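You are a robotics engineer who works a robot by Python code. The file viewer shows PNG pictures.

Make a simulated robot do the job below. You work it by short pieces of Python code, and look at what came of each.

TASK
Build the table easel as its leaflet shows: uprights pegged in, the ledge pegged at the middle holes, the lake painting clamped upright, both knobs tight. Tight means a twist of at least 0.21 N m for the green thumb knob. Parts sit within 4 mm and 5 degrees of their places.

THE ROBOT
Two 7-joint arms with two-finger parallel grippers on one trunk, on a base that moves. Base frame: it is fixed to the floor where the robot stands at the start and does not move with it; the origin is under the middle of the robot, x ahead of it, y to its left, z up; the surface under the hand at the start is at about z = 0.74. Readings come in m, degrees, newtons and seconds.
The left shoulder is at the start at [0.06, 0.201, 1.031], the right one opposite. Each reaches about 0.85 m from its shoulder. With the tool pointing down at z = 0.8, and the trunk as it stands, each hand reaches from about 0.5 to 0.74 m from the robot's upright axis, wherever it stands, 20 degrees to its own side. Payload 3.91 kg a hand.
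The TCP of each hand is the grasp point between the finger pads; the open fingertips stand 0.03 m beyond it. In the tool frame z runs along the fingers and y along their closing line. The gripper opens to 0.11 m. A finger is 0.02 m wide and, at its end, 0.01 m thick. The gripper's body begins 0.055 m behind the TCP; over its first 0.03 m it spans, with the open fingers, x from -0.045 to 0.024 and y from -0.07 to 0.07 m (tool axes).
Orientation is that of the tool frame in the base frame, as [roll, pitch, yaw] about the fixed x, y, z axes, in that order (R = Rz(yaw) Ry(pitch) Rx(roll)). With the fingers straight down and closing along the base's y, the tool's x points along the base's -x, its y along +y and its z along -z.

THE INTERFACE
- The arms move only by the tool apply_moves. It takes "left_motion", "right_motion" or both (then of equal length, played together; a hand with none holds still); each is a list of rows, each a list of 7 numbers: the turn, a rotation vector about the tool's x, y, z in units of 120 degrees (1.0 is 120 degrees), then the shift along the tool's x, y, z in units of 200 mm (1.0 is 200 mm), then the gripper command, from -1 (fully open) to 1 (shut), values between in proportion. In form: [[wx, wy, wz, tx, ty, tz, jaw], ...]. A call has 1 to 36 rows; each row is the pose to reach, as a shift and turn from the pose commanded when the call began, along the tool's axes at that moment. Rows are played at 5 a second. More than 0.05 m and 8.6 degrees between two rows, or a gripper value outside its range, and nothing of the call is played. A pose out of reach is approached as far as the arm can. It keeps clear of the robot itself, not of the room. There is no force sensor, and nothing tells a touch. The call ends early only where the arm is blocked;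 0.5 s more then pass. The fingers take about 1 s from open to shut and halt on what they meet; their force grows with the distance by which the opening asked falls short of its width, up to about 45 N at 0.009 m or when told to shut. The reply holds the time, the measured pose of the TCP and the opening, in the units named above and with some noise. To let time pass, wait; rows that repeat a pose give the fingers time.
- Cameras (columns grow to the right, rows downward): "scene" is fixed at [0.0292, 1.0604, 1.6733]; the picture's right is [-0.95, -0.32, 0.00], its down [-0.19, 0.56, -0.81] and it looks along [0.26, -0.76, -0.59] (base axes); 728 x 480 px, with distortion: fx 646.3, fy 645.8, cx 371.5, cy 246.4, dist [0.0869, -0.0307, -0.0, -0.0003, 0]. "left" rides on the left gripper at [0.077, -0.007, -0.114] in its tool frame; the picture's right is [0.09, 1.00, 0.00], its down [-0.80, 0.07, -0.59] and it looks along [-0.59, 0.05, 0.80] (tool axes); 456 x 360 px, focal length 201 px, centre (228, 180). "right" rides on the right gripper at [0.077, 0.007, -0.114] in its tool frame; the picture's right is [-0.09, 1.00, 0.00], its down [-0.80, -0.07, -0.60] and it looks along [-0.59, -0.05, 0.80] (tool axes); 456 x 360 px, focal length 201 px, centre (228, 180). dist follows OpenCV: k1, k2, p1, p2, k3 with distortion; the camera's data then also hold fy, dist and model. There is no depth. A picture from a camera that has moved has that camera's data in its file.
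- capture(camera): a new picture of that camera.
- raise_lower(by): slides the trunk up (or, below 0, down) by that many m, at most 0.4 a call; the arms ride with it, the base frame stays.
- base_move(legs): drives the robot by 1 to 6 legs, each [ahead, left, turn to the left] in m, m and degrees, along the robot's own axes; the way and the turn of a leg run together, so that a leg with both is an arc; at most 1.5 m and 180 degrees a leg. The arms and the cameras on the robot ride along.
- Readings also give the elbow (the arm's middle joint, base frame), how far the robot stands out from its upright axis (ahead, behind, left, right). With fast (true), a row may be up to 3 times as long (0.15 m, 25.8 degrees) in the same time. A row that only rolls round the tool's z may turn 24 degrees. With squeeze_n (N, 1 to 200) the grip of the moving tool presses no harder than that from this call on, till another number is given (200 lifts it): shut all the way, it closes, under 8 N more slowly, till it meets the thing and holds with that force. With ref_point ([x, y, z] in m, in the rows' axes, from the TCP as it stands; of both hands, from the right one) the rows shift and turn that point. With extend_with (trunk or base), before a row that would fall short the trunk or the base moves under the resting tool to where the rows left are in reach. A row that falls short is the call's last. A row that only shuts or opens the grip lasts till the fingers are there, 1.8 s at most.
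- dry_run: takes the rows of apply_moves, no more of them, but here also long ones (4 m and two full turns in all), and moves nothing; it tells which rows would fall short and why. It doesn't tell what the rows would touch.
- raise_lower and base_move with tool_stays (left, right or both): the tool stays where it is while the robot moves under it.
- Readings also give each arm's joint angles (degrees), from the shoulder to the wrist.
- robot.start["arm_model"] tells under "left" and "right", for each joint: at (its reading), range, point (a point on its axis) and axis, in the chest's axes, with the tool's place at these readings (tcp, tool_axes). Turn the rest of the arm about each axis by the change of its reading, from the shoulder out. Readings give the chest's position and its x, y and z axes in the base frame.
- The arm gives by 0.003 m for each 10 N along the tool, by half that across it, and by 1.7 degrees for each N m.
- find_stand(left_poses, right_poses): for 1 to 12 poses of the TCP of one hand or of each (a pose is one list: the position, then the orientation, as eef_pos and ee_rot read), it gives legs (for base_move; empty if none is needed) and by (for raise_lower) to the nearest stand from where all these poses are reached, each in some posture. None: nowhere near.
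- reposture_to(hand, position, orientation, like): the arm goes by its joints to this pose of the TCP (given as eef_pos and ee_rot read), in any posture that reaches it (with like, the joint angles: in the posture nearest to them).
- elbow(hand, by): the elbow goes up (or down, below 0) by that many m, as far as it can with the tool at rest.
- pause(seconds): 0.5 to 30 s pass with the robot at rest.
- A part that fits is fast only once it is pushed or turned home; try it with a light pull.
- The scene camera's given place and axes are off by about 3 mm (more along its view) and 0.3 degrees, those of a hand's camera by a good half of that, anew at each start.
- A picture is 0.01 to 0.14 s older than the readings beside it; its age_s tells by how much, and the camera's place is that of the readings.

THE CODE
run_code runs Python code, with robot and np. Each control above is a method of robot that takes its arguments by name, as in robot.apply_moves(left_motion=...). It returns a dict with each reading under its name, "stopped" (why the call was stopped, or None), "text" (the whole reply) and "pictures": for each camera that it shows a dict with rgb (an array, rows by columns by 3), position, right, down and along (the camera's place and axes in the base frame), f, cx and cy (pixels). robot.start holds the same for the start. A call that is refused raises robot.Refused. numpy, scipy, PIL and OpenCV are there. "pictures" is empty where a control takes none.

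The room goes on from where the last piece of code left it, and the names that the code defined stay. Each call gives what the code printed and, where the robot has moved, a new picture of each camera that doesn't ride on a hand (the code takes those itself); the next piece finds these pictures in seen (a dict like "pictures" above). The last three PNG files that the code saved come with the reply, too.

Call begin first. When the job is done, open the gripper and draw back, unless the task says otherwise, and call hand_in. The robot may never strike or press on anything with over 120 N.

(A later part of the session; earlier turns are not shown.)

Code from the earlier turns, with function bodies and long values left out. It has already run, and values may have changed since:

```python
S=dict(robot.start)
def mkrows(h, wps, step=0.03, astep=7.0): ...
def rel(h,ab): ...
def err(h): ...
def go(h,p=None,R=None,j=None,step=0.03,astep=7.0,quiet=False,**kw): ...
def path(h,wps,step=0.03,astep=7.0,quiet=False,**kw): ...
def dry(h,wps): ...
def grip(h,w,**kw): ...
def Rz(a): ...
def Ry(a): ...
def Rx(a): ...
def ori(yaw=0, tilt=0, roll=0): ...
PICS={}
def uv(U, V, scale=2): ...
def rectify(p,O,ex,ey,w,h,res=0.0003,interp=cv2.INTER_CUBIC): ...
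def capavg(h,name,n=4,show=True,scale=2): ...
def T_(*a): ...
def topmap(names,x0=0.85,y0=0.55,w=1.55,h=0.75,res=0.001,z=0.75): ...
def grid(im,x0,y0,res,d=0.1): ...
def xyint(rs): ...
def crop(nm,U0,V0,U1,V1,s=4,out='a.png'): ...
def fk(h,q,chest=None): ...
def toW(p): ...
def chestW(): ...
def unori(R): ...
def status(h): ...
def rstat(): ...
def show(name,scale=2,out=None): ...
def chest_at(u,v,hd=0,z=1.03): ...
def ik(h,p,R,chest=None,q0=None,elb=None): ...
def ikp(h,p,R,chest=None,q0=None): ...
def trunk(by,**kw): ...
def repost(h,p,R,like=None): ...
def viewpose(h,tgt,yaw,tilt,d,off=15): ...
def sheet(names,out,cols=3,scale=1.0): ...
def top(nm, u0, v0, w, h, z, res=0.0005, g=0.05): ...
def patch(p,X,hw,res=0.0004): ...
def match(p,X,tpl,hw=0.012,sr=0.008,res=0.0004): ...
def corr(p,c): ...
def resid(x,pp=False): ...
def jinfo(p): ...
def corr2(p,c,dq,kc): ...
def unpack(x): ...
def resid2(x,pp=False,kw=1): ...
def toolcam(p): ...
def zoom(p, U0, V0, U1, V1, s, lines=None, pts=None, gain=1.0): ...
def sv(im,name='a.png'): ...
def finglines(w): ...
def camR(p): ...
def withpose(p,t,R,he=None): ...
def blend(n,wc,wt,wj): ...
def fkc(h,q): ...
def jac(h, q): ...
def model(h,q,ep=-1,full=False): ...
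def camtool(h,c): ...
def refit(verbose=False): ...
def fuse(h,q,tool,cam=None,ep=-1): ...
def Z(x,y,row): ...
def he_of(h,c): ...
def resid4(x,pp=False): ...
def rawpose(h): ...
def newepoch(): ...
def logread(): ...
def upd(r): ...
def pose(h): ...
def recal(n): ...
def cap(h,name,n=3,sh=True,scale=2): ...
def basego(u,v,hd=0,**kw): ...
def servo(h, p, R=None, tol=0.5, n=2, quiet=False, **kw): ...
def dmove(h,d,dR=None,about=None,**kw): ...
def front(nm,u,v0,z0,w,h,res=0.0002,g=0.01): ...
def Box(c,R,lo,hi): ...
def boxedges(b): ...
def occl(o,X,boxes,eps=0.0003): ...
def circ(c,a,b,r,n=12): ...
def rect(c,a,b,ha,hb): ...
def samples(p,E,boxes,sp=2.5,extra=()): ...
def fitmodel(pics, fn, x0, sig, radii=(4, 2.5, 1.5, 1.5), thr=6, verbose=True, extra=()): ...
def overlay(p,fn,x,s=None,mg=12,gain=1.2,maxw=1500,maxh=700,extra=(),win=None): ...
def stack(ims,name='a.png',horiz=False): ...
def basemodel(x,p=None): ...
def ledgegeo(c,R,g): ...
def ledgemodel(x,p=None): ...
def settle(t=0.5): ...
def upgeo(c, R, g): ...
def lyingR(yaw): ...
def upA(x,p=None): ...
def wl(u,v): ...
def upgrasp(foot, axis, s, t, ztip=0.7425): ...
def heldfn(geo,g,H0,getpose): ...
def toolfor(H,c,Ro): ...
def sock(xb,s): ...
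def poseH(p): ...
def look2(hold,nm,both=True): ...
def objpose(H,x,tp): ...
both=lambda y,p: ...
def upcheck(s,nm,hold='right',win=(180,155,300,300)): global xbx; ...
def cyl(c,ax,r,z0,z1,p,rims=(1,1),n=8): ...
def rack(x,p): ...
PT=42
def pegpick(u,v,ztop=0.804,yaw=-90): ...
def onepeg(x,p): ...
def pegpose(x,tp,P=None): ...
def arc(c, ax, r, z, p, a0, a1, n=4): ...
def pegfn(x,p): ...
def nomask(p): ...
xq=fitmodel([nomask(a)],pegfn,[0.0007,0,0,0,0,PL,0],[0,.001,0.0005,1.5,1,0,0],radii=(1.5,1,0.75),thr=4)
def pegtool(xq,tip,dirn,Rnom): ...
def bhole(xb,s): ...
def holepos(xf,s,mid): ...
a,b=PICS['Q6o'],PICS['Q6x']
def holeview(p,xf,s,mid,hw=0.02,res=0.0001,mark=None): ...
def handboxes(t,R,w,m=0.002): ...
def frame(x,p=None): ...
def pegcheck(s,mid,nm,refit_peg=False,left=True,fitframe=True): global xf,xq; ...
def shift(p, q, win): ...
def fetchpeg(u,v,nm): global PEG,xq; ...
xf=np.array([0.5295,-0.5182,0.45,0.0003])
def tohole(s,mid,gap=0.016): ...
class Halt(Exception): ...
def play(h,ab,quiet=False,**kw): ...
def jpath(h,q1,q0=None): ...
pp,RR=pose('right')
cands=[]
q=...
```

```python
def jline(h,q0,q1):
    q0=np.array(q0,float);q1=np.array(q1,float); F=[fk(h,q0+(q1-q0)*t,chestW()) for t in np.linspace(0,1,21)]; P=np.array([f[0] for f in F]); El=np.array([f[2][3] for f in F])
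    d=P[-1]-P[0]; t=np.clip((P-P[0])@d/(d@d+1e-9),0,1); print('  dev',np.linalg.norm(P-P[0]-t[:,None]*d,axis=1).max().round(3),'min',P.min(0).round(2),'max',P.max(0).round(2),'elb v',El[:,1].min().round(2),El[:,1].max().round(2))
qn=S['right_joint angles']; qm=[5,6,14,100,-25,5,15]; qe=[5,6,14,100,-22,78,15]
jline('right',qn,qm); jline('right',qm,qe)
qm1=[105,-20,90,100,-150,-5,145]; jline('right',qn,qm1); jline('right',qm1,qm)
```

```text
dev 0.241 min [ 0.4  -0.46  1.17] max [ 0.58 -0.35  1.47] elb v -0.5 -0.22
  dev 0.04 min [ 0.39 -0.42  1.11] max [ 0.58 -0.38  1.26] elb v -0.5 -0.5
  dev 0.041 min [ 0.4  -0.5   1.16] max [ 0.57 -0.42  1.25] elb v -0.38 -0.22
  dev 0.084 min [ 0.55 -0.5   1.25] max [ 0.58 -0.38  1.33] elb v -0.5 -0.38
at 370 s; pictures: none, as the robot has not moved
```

```python
def joints(h,q):
    p,R,_,_=fk(h,q,chestW()); repost(h,p,R,like=q)
joints('right',qm1); joints('right',[5,6,14,98,-25,5,15]); joints('right',[5,6,14,92,-22,86,15]); rstat()
```

```text
right W [ 0.5715 -0.4987  1.2528] z [ 0.924 -0.192 -0.332] y [ 0.175  0.981 -0.08 ] w 0.0143 err [0. 0. 0.] [0. 0. 0.] q [104.5, -21.7, 88.5, 100.0, -137.9, -5.8, 134.4] elb [ 0.094 -0.377  1.404]
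Traceback (most recent call last):
  File "code79", line 4, in <module>
    joints('right',qm1); joints('right',[5,6,14,98,-25,5,15]); joints('right',[5,6,14,92,-22,86,15]); rstat()
                         ~~~~~~^^^^^^^^^^^^^^^^^^^^^^^^^^^^^^
  File "code79", line 3, in joints
    p,R,_,_=fk(h,q,chestW()); repost(h,p,R,like=q)
                              ~~~~~~^^^^^^^^^^^^^^
  File "code14", line 54, in repost
    r=upd(robot.reposture_to(hand=h,position=[float(x) for x in BW@np.array(p,float)],orientation=[float(x) for x in toRPY(BW@R)],**kw)); S['last']=r
          ~~~~~~~~~~~~~~~~~~^^^^^^^^^^^^^^^^^^^^^^^^^^^^^^^^^^^^^^^^^^^^^^^^^^^^^^^^^^^^^^^^^^^^^^^^^^^^^^^^^^^^^^^^^^^^^^^^^^^^^^^^^^^
Refused: it found no way there; nothing moved
at 372 s; pictures: scene
```

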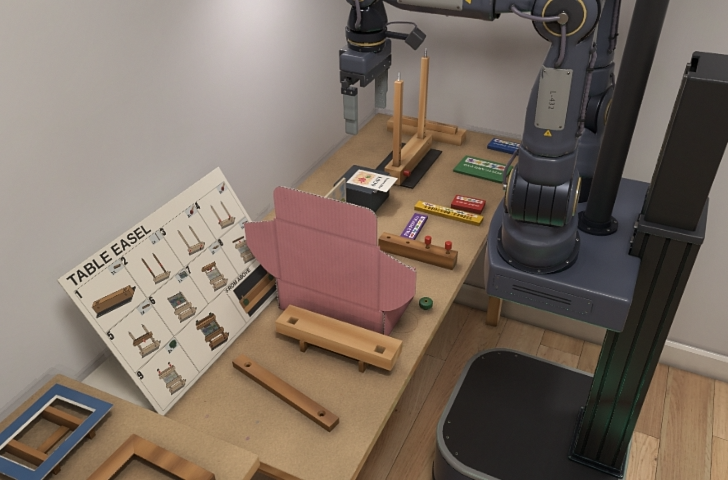

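```python
def jsafe(h,q1):
    q0=np.array(S[h+'_joint angles'],float); P=np.array([fk(h,q0+(np.array(q1)-q0)*t,chestW())[0] for t in np.linspace(0,1,21)])
    return P[:,2].min()>1.14 and P[:,0].max()<0.68 and P[:,1].min()>-0.72
for q in([5,10,14,85,-22,88,15],[10,15,14,85,-25,40,15],[40,10,50,90,-30,40,20],[60,10,60,90,-60,30,50],[80,10,70,90,-80,25,70],[70,15,70,90,-135,20,130]):
    print(q,jsafe('right',q)); jline('right',S['right_joint angles'],q)
    if not jsafe('right',q): continue
    try: joints('right',q); break
    except robot.Refused as ex: print(ex)
```

```text
[5, 10, 14, 85, -22, 88, 15] True
  dev 0.169 min [ 0.43 -0.62  1.16] max [ 0.57 -0.44  1.37] elb v -0.51 -0.38
it found no way there; nothing moved
[10, 15, 14, 85, -25, 40, 15] True
  dev 0.131 min [ 0.54 -0.59  1.17] max [ 0.59 -0.45  1.36] elb v -0.52 -0.38
it found no way there; nothing moved
[40, 10, 50, 90, -30, 40, 20] True
  dev 0.1 min [ 0.55 -0.54  1.21] max [ 0.57 -0.44  1.34] elb v -0.53 -0.38
it found no way there; nothing moved
[60, 10, 60, 90, -60, 30, 50] True
  dev 0.096 min [ 0.55 -0.59  1.23] max [ 0.57 -0.5   1.34] elb v -0.54 -0.38
it found no way there; nothing moved
[80, 10, 70, 90, -80, 25, 70] True
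  dev 0.072 min [ 0.54 -0.68  1.25] max [ 0.57 -0.5   1.32] elb v -0.55 -0.38
it found no way there; nothing moved
[70, 15, 70, 90, -135, 20, 130] True
  dev 0.053 min [ 0.57 -0.62  1.25] max [ 0.6  -0.5   1.34] elb v -0.57 -0.38
it found no way there; nothing moved
at 372 s; pictures: scene
```

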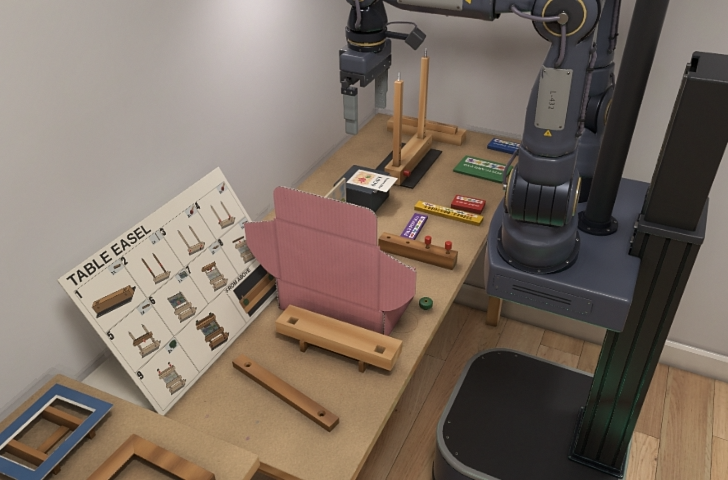

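```python
go('right',[0.40,-0.48,1.17],ori(0,40)); rstat()
go('right',[0.38,-0.55,1.02],ori(0,PT)); rstat()
go('right',[0.39,-0.61,0.92],ori(0,PT)); rstat()
```

```text
right W [ 0.3979 -0.4787  1.1683] z [ 0.643 -0.001 -0.766] y [-0.001  1.    -0.002] w 0.0143 err [-2.1  1.3 -1.7] [-0.1 -0.   0.1] q [76.0, -34.2, 45.5, 115.9, -143.2, -47.2, 131.2] elb [ 0.012 -0.31   1.39 ]
robot W [-0.0014 -0.1806] 0.0 chest z 1.0646 [-0.509, 0.081] [0.426, 0.287, 0.335, 0.353]
right W [ 0.3794 -0.55    1.0184] z [ 0.667  0.002 -0.745] y [-0.002  1.     0.001] w 0.0143 err [-0.6 -0.  -1.6] [0.1 0.2 0.1] q [65.6, -7.4, 29.9, 131.3, -126.2, -16.7, 90.7] elb [ 0.04  -0.464  1.393]
robot W [-0.0014 -0.1806] 0.0 chest z 1.0645 [-0.509, 0.081] [0.426, 0.287, 0.335, 0.424]
right W [ 0.3924 -0.6085  0.9229] z [ 0.668  0.001 -0.744] y [-0.002  1.    -0.   ] w 0.0143 err [2.4 1.5 2.9] [-0.   0.1  0.1] q [66.8, 15.8, 22.9, 125.7, -79.6, -12.6, 29.2] elb [ 0.096 -0.577  1.341]
robot W [-0.0014 -0.1806] 0.0 chest z 1.0642 [-0.509, 0.081] [0.426, 0.287, 0.334, 0.482]
at 378 s; pictures: scene
```

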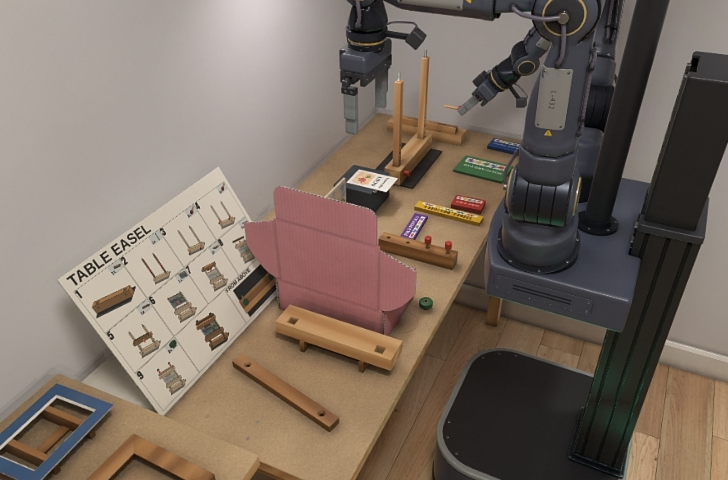

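```python
a=look2('right','t1',False); a['holder']='right'
xq=fitmodel([nomask(a)],pegfn,xq,[0,.001,0.0005,1.5,1,0,0],radii=(2.5,1.5,1,0.75),thr=4); print(xq)
f_=Rz(xf[2])[:,0]; tp,R=pegtool(xq,holepos(xf,-1,0)-f_*0.016,f_,ori(0,PT))
go('right',tp+[0,0,0.05],R,step=0.02); rstat()
servo('right',tp,R,n=1,step=0.015); rstat()
path('left',[([0.42,-0.1,1.12],ori(-60,20)),([0.42,-0.27,1.0],ori(-82,35)),([0.42,-0.40,0.89],ori(-82,42))])
o=pegcheck(-1,0,'Q21')
```

```text
fit n/med [(22, 0.1)]
[ 0.0007 -0.0007  0.0002 -0.0432  0.1676  0.0605  0.    ]
right W [ 0.4194 -0.614   0.8401] z [ 0.669  0.001 -0.743] y [-0.002  1.    -0.   ] w 0.0143 err [ 1.3  0.7 -0.2] [-0.  -0.1 -0.3] q [53.3, 32.4, 7.3, 119.7, -50.0, -20.7, -2.4] elb [ 0.169 -0.617  1.283]
robot W [-0.0014 -0.1806] 0.0 chest z 1.0642 [-0.509, 0.081] [0.448, 0.287, 0.334, 0.513]
right W [ 0.416  -0.6151  0.7915] z [ 0.668  0.006 -0.744] y [-0.01   1.    -0.001] w 0.0143 err [-0.7  0.2  0.9] [-0.1 -0.1 -0.1] q [52.3, 41.0, 3.1, 116.9, -46.8, -26.6, -8.3] elb [ 0.196 -0.639  1.243]
robot W [-0.0014 -0.1806] 0.0 chest z 1.0642 [-0.509, 0.081] [0.445, 0.287, 0.334, 0.529]
left W [ 0.4191 -0.4     0.8892] z [ 0.092 -0.662 -0.744] y [ 0.99   0.138 -0.001] w 0.1101 err [-0.9  0.  -0.8] [ 0.1  0.  -0. ] q [-39.7, 60.8, -3.6, 94.3, 68.1, 17.7, -109.1] elb [ 0.284 -0.104  1.287]
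frame [ 0.5288 -0.5171  0.4574  0.0008] [-0.5167  0.0006] tip-hole mm [-16.5  -1.3   0.2] dir deg [ 0.27 -0.03]
at 385 s; pictures: scene, a.png
```

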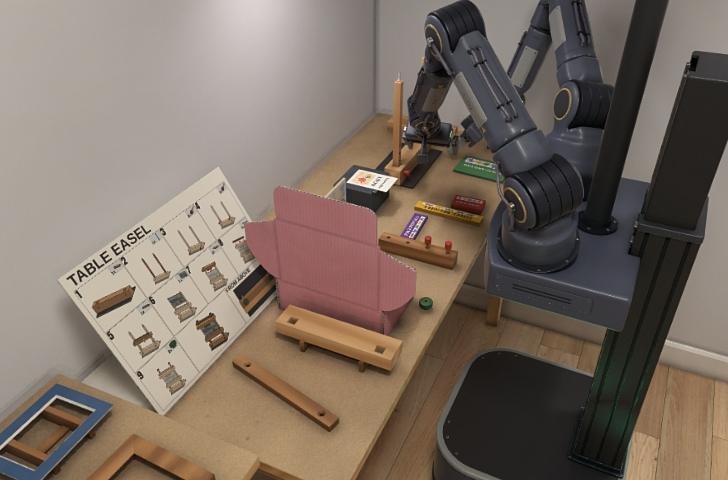

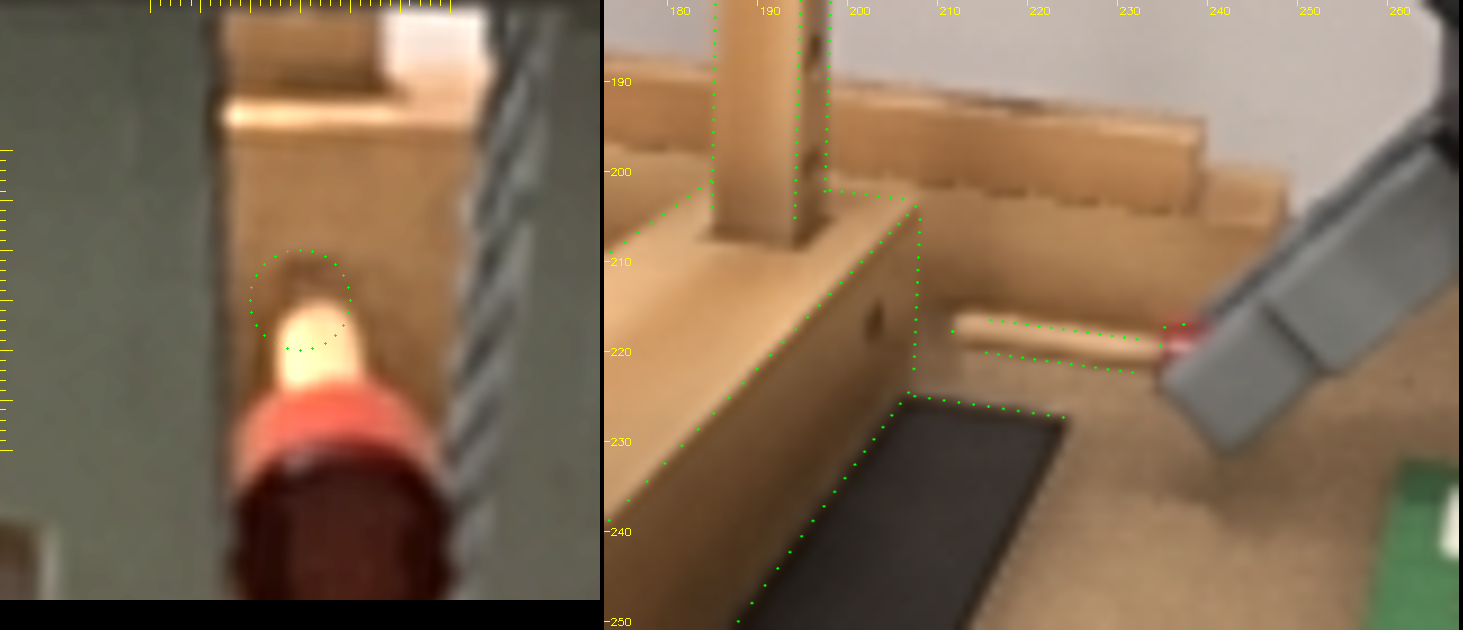

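```python
Rf=Rz(xf[2])
dmove('right',Rf@(np.array([-0.003,0,-0.0002])-o),step=0.004)
o=pegcheck(-1,0,'Q22')
import shutil; shutil.copy('a.png','b.png')
if abs(o[1])>0.0006 or abs(o[2]+0.0002)>0.0006: dmove('right',Rf@np.array([0,-o[1],-o[2]-0.0002])*0.8)
dmove('right',Rf@np.array([0.008-o[0],0,0]),step=0.002)
o=pegcheck(-1,0,'Q23')
```

```text
right W [ 0.4288 -0.613   0.7898] z [ 0.668  0.007 -0.744] y [-0.011  1.    -0.001] w 0.0143 err [-1.4  0.9 -0.3] [-0.1 -0.1 -0. ] q [50.5, 41.9, 3.1, 115.4, -45.1, -25.8, -8.5] elb [ 0.207 -0.634  1.243]
frame [ 0.5291 -0.5173  0.4297  0.0007] [-0.5168  0.0004] tip-hole mm [-3.5  0.4 -1.2] dir deg [0.37 0.02]
right W [ 0.4287 -0.6138  0.7909] z [ 0.669  0.006 -0.743] y [-0.01   1.    -0.001] w 0.0143 err [-1.5  0.4  0. ] [-0.1 -0.1 -0.1] q [50.6, 41.7, 3.2, 115.4, -45.2, -25.7, -8.3] elb [ 0.199 -0.632  1.239]
right W [ 0.4409 -0.6135  0.7911] z [ 0.663  0.007 -0.748] y [-0.01   1.     0.001] w 0.0143 err [-0.8  0.6  0.1] [ 0.   0.3 -0.1] q [49.3, 42.1, 3.6, 113.7, -44.4, -23.7, -7.7] elb [ 0.205 -0.63   1.24 ]
frame [ 0.5296 -0.5176  0.4146  0.0002] [-0.5167 -0.0001] tip-hole mm [ 7.9 -0.8  0.1] dir deg [ 0.35 -0.36]
at 389 s; pictures: scene, b.png, a.png
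```

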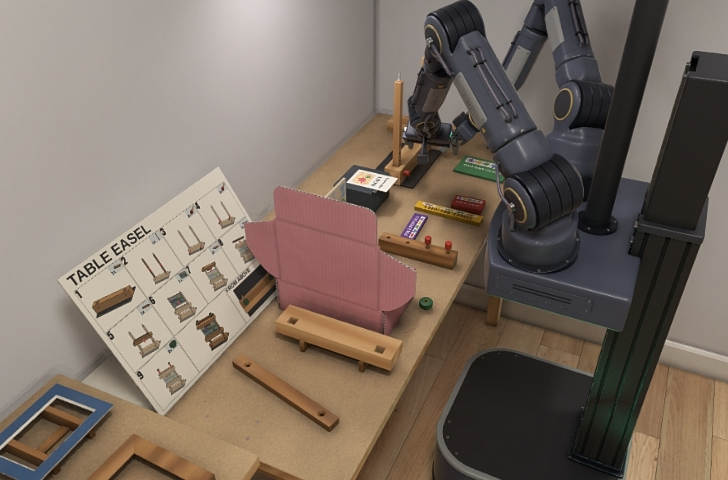

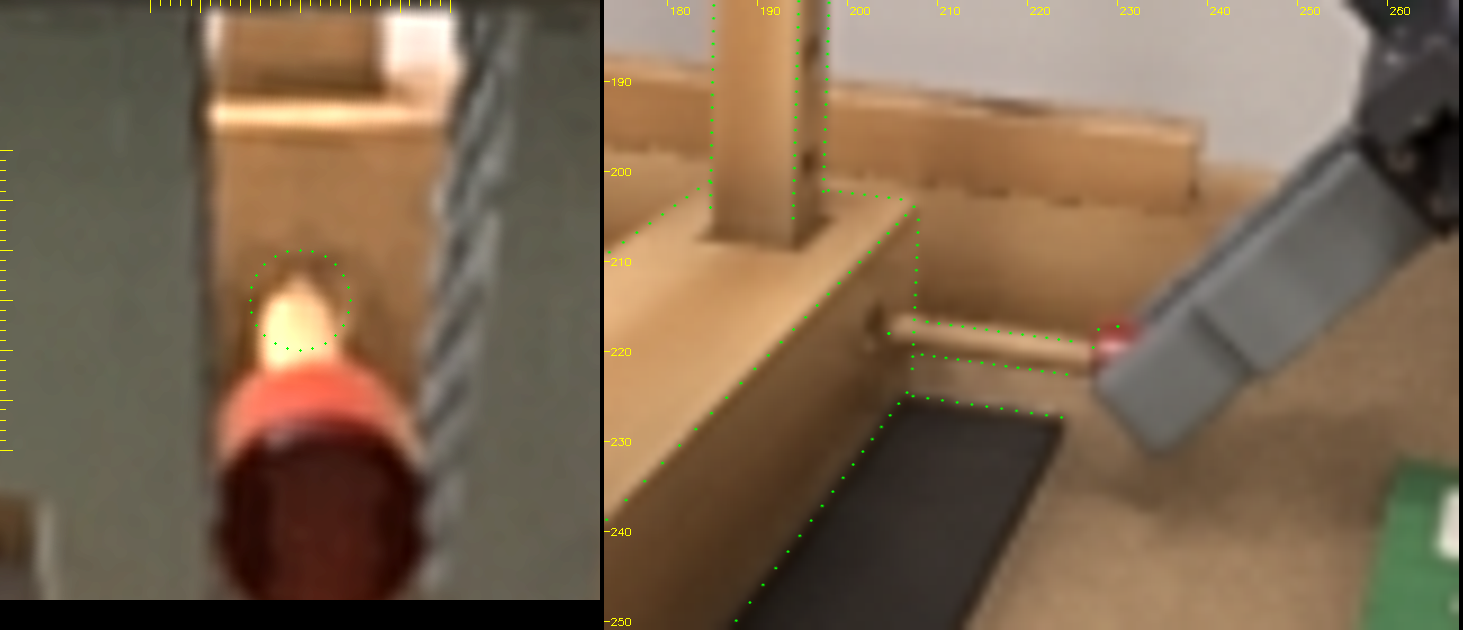

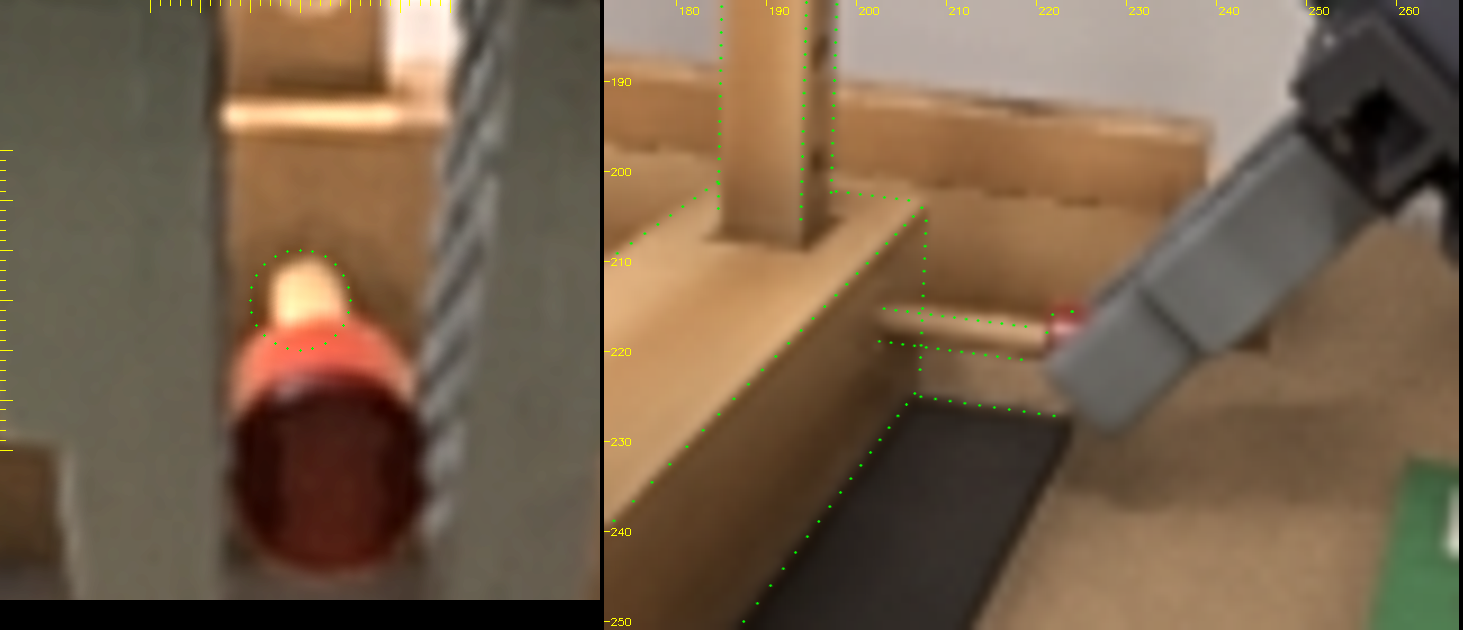

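```python
def lag(): return -(Rz(xf[2]).T@err('right')[0])[0]
l0=lag(); ref=PICS['Q23x']
for dd in(0.012,0.012,0.0105):
    dmove('right',Rf[:,0]*dd,step=0.002); b=cap('left','t0',n=2,sh=False); sb=shift(ref,b,(172,196,200,225)); print('lag',round(lag()-l0,1),'base',sb)
    if lag()-l0>2.5 or abs(sb[0])>0.5: break
o=pegcheck(-1,0,'Q24')
```

```text
right W [ 0.4532 -0.6134  0.7912] z [ 0.668  0.007 -0.744] y [-0.012  1.    -0.001] w 0.0143 err [-0.6  0.6  0.3] [-0.1 -0.1 -0. ] q [48.3, 42.8, 4.0, 112.0, -43.9, -22.8, -7.3] elb [ 0.214 -0.63   1.24 ]
lag -0.4 base (0.0, 0.0, 1.0)
right W [ 0.4647 -0.614   0.7913] z [ 0.669  0.005 -0.743] y [-0.009  1.    -0.001] w 0.0143 err [-1.1 -0.1  0.4] [-0.1 -0.1 -0.2] q [47.2, 43.5, 4.2, 110.2, -43.0, -21.7, -7.0] elb [ 0.22  -0.63   1.236]
lag 0.1 base (0.0, 0.0, 1.0)
right W [ 0.4744 -0.6135  0.7912] z [ 0.668  0.005 -0.744] y [-0.01   1.    -0.001] w 0.0143 err [-1.9  0.3  0.3] [-0.1 -0.  -0.1] q [46.2, 44.1, 4.4, 108.7, -42.4, -20.5, -6.7] elb [ 0.222 -0.626  1.235]
lag 0.9 base (0.0, 0.0, 1.0)
frame [ 0.5295 -0.5176  0.4056  0.0003] [-0.5176  0.0002] tip-hole mm [41.6 -0.   0.2] dir deg [ 0.32 -0.04]
at 393 s; pictures: scene, a.png
```

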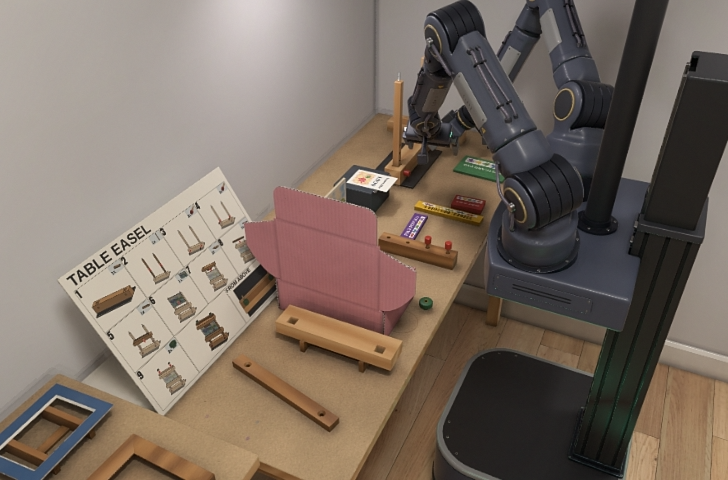

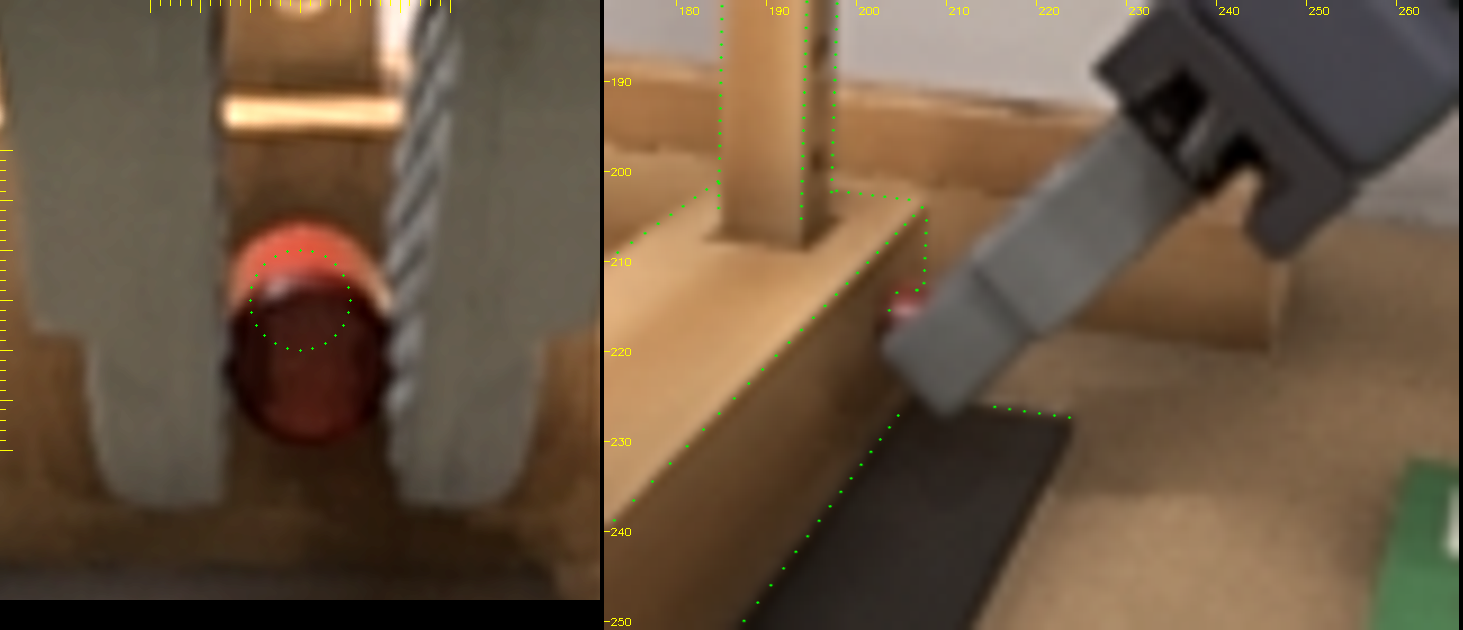

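```python
for dd in(0.003,0.0015,0.001,0.001):
    dmove('right',Rf[:,0]*dd,step=0.001,quiet=True); b=cap('left','t0',n=2,sh=False); sb=shift(ref,b,(172,196,200,225))
    print('lag',round(lag()-l0,1),'base',sb,'finger',shift(PICS['Q24x'],b,(204,208,222,227)))
    if lag()-l0>3.3 or abs(sb[0])>0.2: break
dmove('right',-Rf[:,0]*0.0025,quiet=True)
grip('right',0.032,quiet=True)
dmove('right',-f_*0.035+[0,0,0.015],quiet=True)
cap('left','t1',sh=False); cap('right','t2',sh=False)
stack([zoom('t1',160,170,260,250,7,gain=1.3),zoom('t2',170,160,290,240,7,gain=1.3)],'b.png',True)
```

```text
lag 1.7 base (0.0, 0.0, 1.0) finger (-0.75, 0.0, 0.98)
lag 2.6 base (-0.125, 0.125, 0.99) finger (-1.5, 0.25, 0.95)
lag 3.3 base (-0.125, 0.0, 0.99) finger (-1.5, 0.125, 0.94)
lag 4.2 base (-0.125, 0.125, 0.99) finger (-1.5, 0.125, 0.94)
at 398 s; pictures: scene, b.png
```

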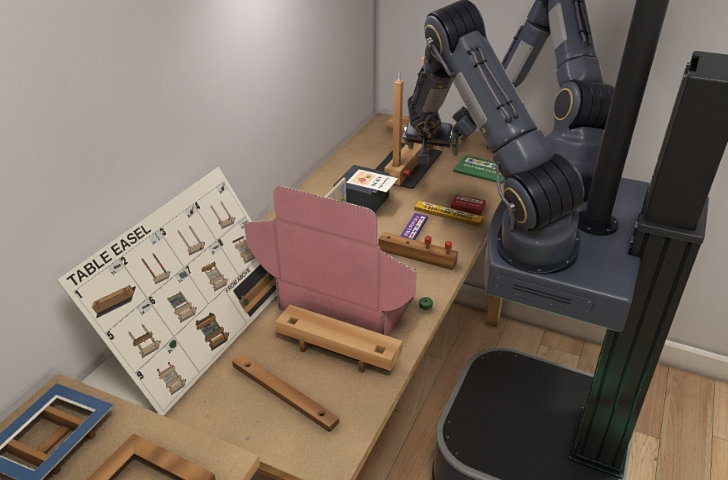

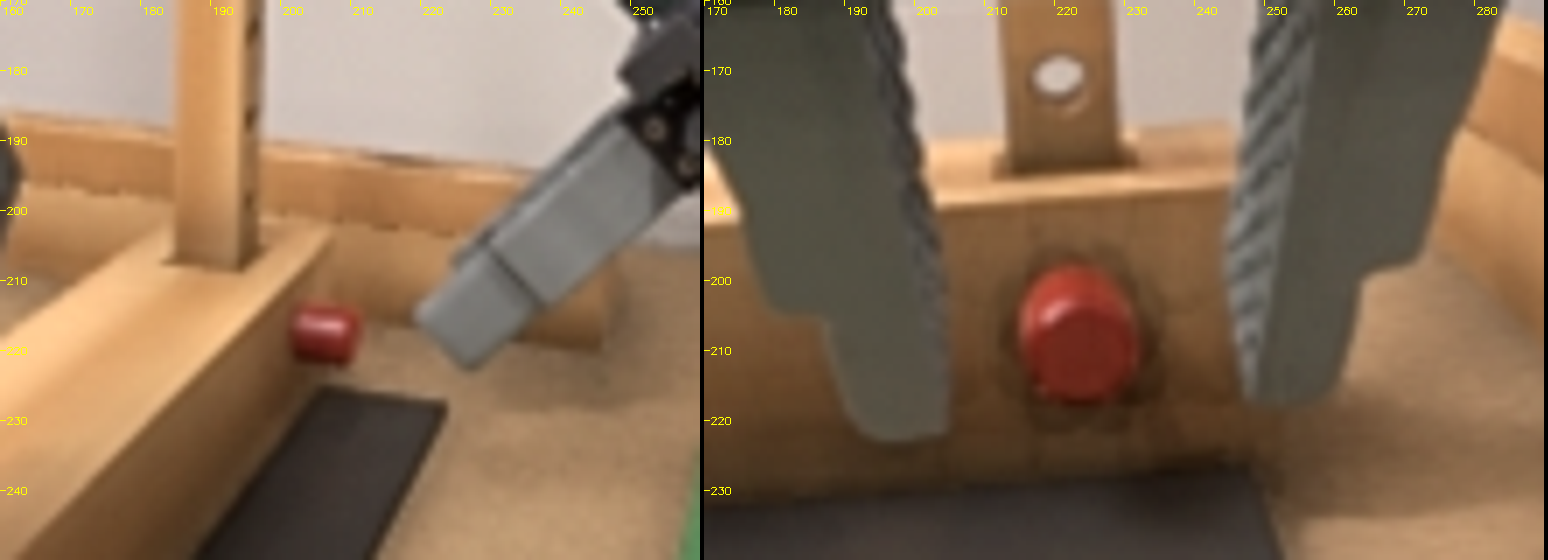

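```python
path('left',[([0.42,-0.27,1.0],ori(-82,35)),([0.42,0.0,1.14],ori(-60,20))],quiet=True)
go('right',[0.40,-0.60,0.93],ori(0,30)); rstat()
for u in(0.3164,0.266):
    tp,R=pegpick(u,-0.115); ikp('right',tp,R,q0=[2,70,29,108,-8,-1,105]); dry('right',[([0.39,-0.30,0.97],ori(-50,0)),(tp+[0,0,0.08],R),(tp,R)])
```

```text
right W [ 0.3975 -0.5993  0.9296] z [ 0.494 -0.001 -0.869] y [ 0.001  1.    -0.001] w 0.0324 err [-2.5  0.7 -0.4] [-0.   0.4 -0.1] q [82.7, 18.9, 51.8, 120.9, -46.3, 15.7, -1.0] elb [ 0.075 -0.595  1.326]
robot W [-0.0014 -0.1806] 0.0 chest z 1.0645 [-0.509, 0.081] [0.489, 0.287, 0.336, 0.491]
right err 0.0 q [ 15.  66.  29. 126. -13.  -7. 101.] elbow [ 0.356 -0.508  1.167] wrist [ 0.316 -0.283  0.954]
every row is in reach
right err 0.0 q [ 12.  67.  26. 134. -13. -18. 101.] elbow [ 0.363 -0.49   1.167] wrist [ 0.266 -0.283  0.954]
every row is in reach
at 404 s; pictures: scene
```

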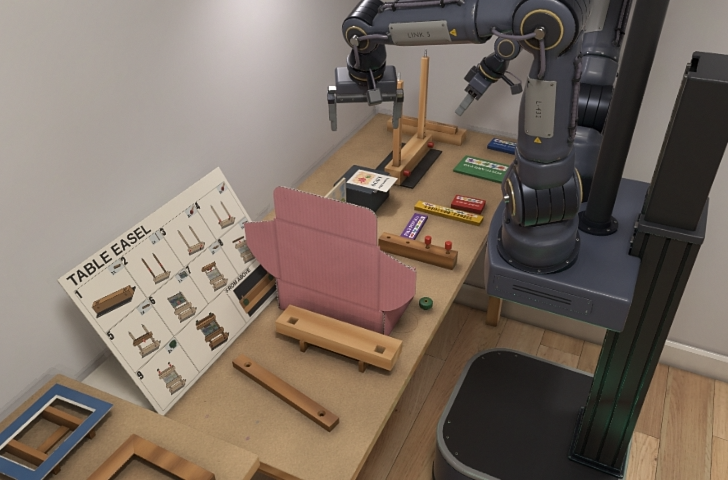

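```python
fetchpeg(0.3164,-0.1152,'Pg3'); rstat()
```

```text
right W [ 0.3166 -0.1306  0.896 ] z [-0.001  0.743 -0.669] y [ 1.    -0.002 -0.003] w 0.0324 err [ 0.2  0.2 -1. ] [ 0.   0.2 -0.1] q [13.5, 51.2, 36.4, 129.7, -27.8, 0.0, 127.9] elb [ 0.315 -0.514  1.245]
right W [ 0.3169 -0.1306  0.8473] z [-0.002  0.743 -0.669] y [ 1.     0.    -0.003] w 0.0324 err [ 0.7  0.4 -0.7] [ 0.   0.3 -0.1] q [12.3, 59.2, 29.5, 127.7, -29.9, -5.8, 123.3] elb [ 0.343 -0.503  1.206]
fit n/med [(13, 0.37)]
[ 0.3169 -0.115   0.804 ]
right W [ 0.3147 -0.1296  0.8174] z [-0.002  0.743 -0.67 ] y [ 1.     0.001 -0.002] w 0.0324 err [-1.4  1.5 -0.2] [-0.   0.3 -0.1] q [11.0, 64.0, 25.1, 126.1, -34.6, -9.7, 124.7] elb [ 0.357 -0.491  1.18 ]
right W [ 0.315  -0.1301  0.8177] z [-0.001  0.744 -0.668] y [ 1.     0.    -0.001] w 0.0145 err [-1.   1.1  0.1] [ 0.1  0.2 -0.1] q [11.4, 64.0, 25.3, 126.1, -34.8, -9.6, 124.6] elb [ 0.359 -0.491  1.183]
(array([-0.0001,  0.    ,  0.0204]), array([-0.7441,  0.0009,  0.6681]))
right W [ 0.3973 -0.3408  0.9401] z [ 0.669 -0.001 -0.743] y [ 0.002  1.    -0.001] w 0.0145 err [-2.7 -0.8  0.1] [-0.   0.  -0.1] q [15.2, 25.8, 33.1, 143.1, -125.6, 45.1, 123.0] elb [ 0.2   -0.525  1.336]
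fit n/med [(22, 0.05)]
[ 0.0007 -0.0012  0.0001  0.8418  0.7465  0.0605  0.    ]
robot W [-0.0014 -0.1806] 0.0 chest z 1.0659 [-0.509, 0.081] [0.489, 0.287, 0.321, 0.417]
at 420 s; pictures: scene, a.png
```

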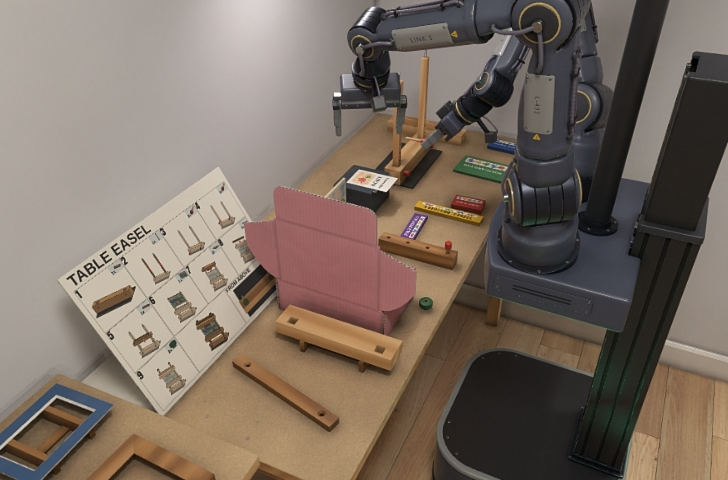

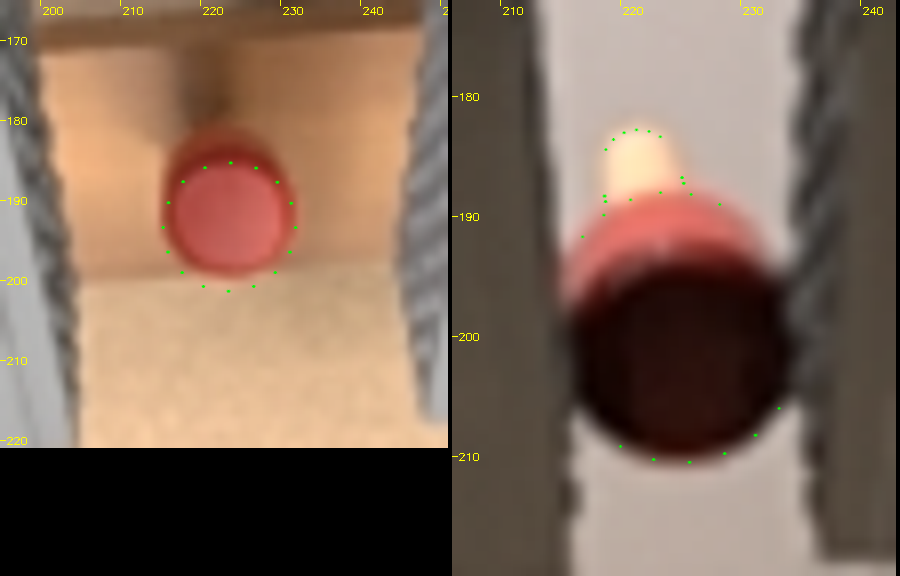

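```python
def tohole(s,mid,gap=0.016):
    f_=Rz(xf[2])[:,0]; H=holepos(xf,s,mid)
    tp,R=pegtool(xq,H-f_*gap,f_,ori(0,PT))
    go('right',[0.40,tp[1],0.91],R); go('right',tp+[0,0,0.03],R); servo('right',tp,R,n=1); rstat()
tohole(1,1)
path('left',[([0.44,-0.15,1.02],ori(-85,35)),([0.445,-0.25,0.915],ori(-85,48))])
o=pegcheck(1,1,'Q30'); show('Q30o'); show('Q30x')
```

```text
right W [ 0.398  -0.4252  0.9114] z [ 0.675 -0.009 -0.737] y [ 0.01   1.    -0.003] w 0.0145 err [-2.  -1.9  1.4] [-0.2  0.3 -0.2] q [36.7, 24.5, 29.2, 143.9, -152.2, 36.6, 127.7] elb [ 0.172 -0.568  1.326]
right W [ 0.4276 -0.4233  0.8747] z [ 0.675 -0.011 -0.737] y [ 0.011  1.    -0.004] w 0.0145 err [-1.2 -0.1  0.2] [-0.2  0.3 -0.3] q [35.9, 36.0, 27.3, 137.9, -155.1, 42.0, 126.2] elb [ 0.221 -0.588  1.282]
right W [ 0.4286 -0.4231  0.8432] z [ 0.682 -0.001 -0.731] y [0.001 1.    0.   ] w 0.0145 err [-1.5  0.  -1.1] [-0.2  0.   0.1] q [38.6, 44.0, 26.4, 136.5, -162.0, 47.1, 126.9] elb [ 0.242 -0.607  1.243]
robot W [-0.0014 -0.1806] 0.0 chest z 1.0659 [-0.509, 0.081] [0.49, 0.287, 0.32, 0.501]
left W [ 0.4474 -0.247   0.9136] z [ 0.069 -0.74  -0.669] y [0.996 0.091 0.002] w 0.1101 err [ 2.4  3.  -1.4] [ 0.  -0.1  0.2] q [-26.0, 48.4, -13.9, 106.5, 74.1, 36.9, -133.6] elb [ 0.287 -0.008  1.315]
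frame [ 0.53   -0.5183  0.2021  0.    ] [-0.5182 -0.0001] tip-hole mm [-17.2   1.   -0.8] dir deg [0.57 0.24]
at 426 s; pictures: scene, a.png, Q30o.png, Q30x.png
```

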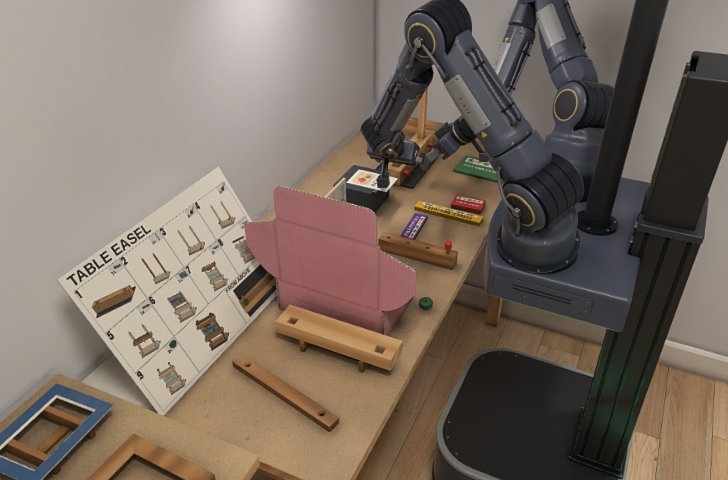

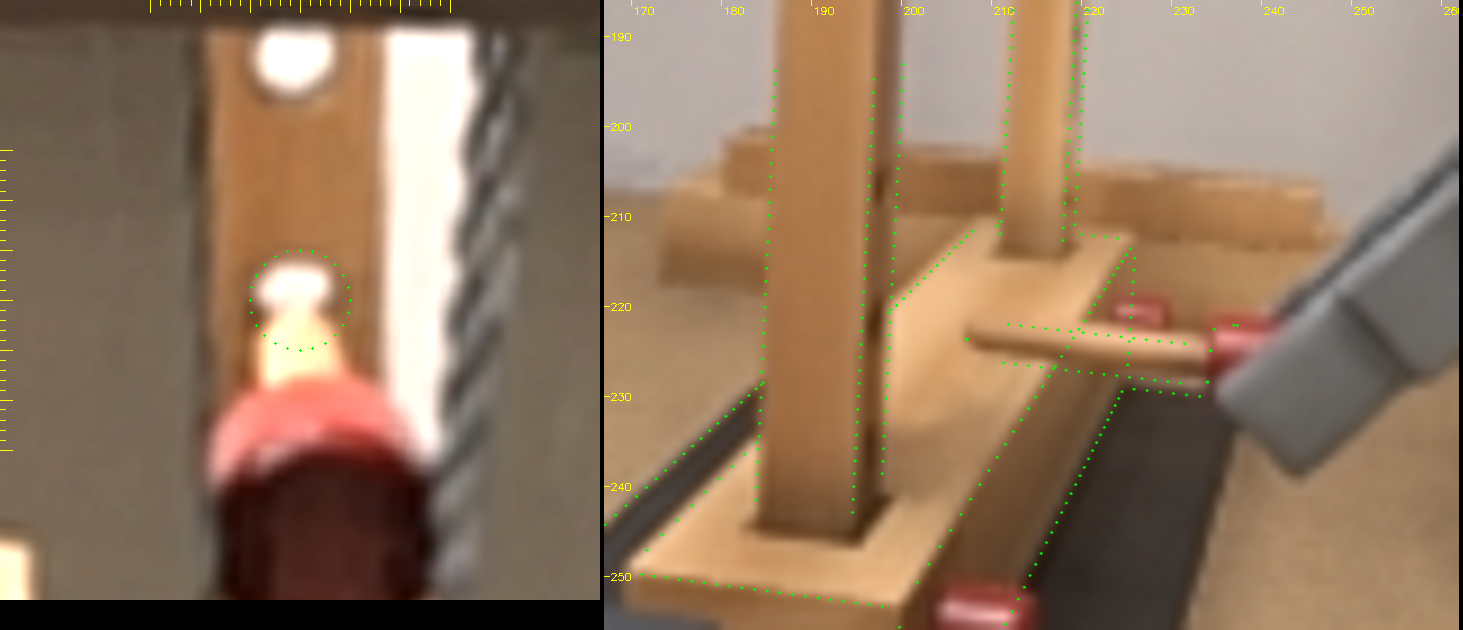

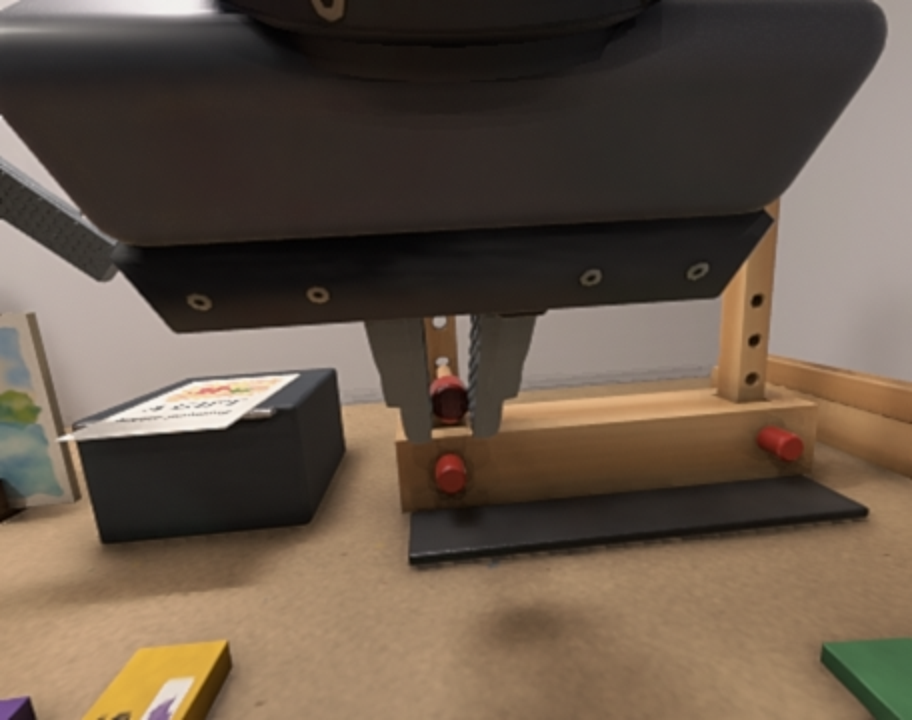

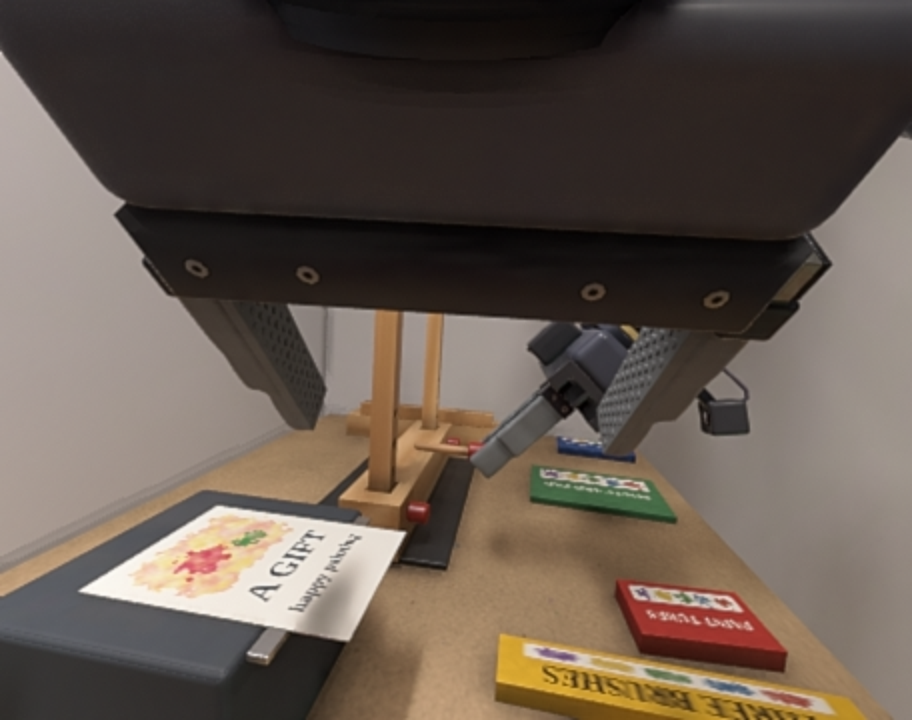

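```python
xf=np.array([0.5297,-0.5179,0.42,0.0001]); Rf=Rz(xf[2])
dmove('right',Rf@np.array([0.0140,-0.0004,0.0005]),step=0.004)
o=pegcheck(1,1,'Q31',fitframe=False); shutil.copy('a.png','b.png')
o[1]-=0.0005
if abs(o[1])>0.0006 or abs(o[2]+0.0002)>0.0006: dmove('right',Rf@np.array([0,-o[1],-o[2]-0.0002])*0.8)
l0=lag()
dmove('right',Rf@np.array([0.008-o[0],0,0]),step=0.002); print('lag',lag()-l0)
o=pegcheck(1,1,'Q32',fitframe=False)
```

```text
right W [ 0.4427 -0.424   0.8435] z [ 0.682  0.    -0.732] y [-0.  1.  0.] w 0.0145 err [-1.4 -0.6 -1.3] [-0.2  0.1  0.2] q [37.7, 44.0, 26.4, 133.9, -160.4, 44.9, 125.7] elb [ 0.244 -0.605  1.243]
frame [ 0.5297 -0.5179  0.42    0.0001] [-0.5186 -0.0006] tip-hole mm [-2.2  0.5  0.3] dir deg [0.38 0.19]
right W [ 0.4525 -0.424   0.8444] z [ 0.681 -0.001 -0.732] y [0.002 1.    0.   ] w 0.0145 err [-1.7 -0.7 -0.4] [-0.2  0.1  0. ] q [36.0, 43.8, 25.6, 132.2, -159.1, 43.5, 125.7] elb [ 0.246 -0.596  1.243]
lag 0.4082723249157889
frame [ 0.5297 -0.5179  0.42    0.0001] [-0.5176  0.0003] tip-hole mm [ 7.6 -0.3 -0.4] dir deg [0.28 0.15]
at 429 s; pictures: scene, b.png, a.png
```

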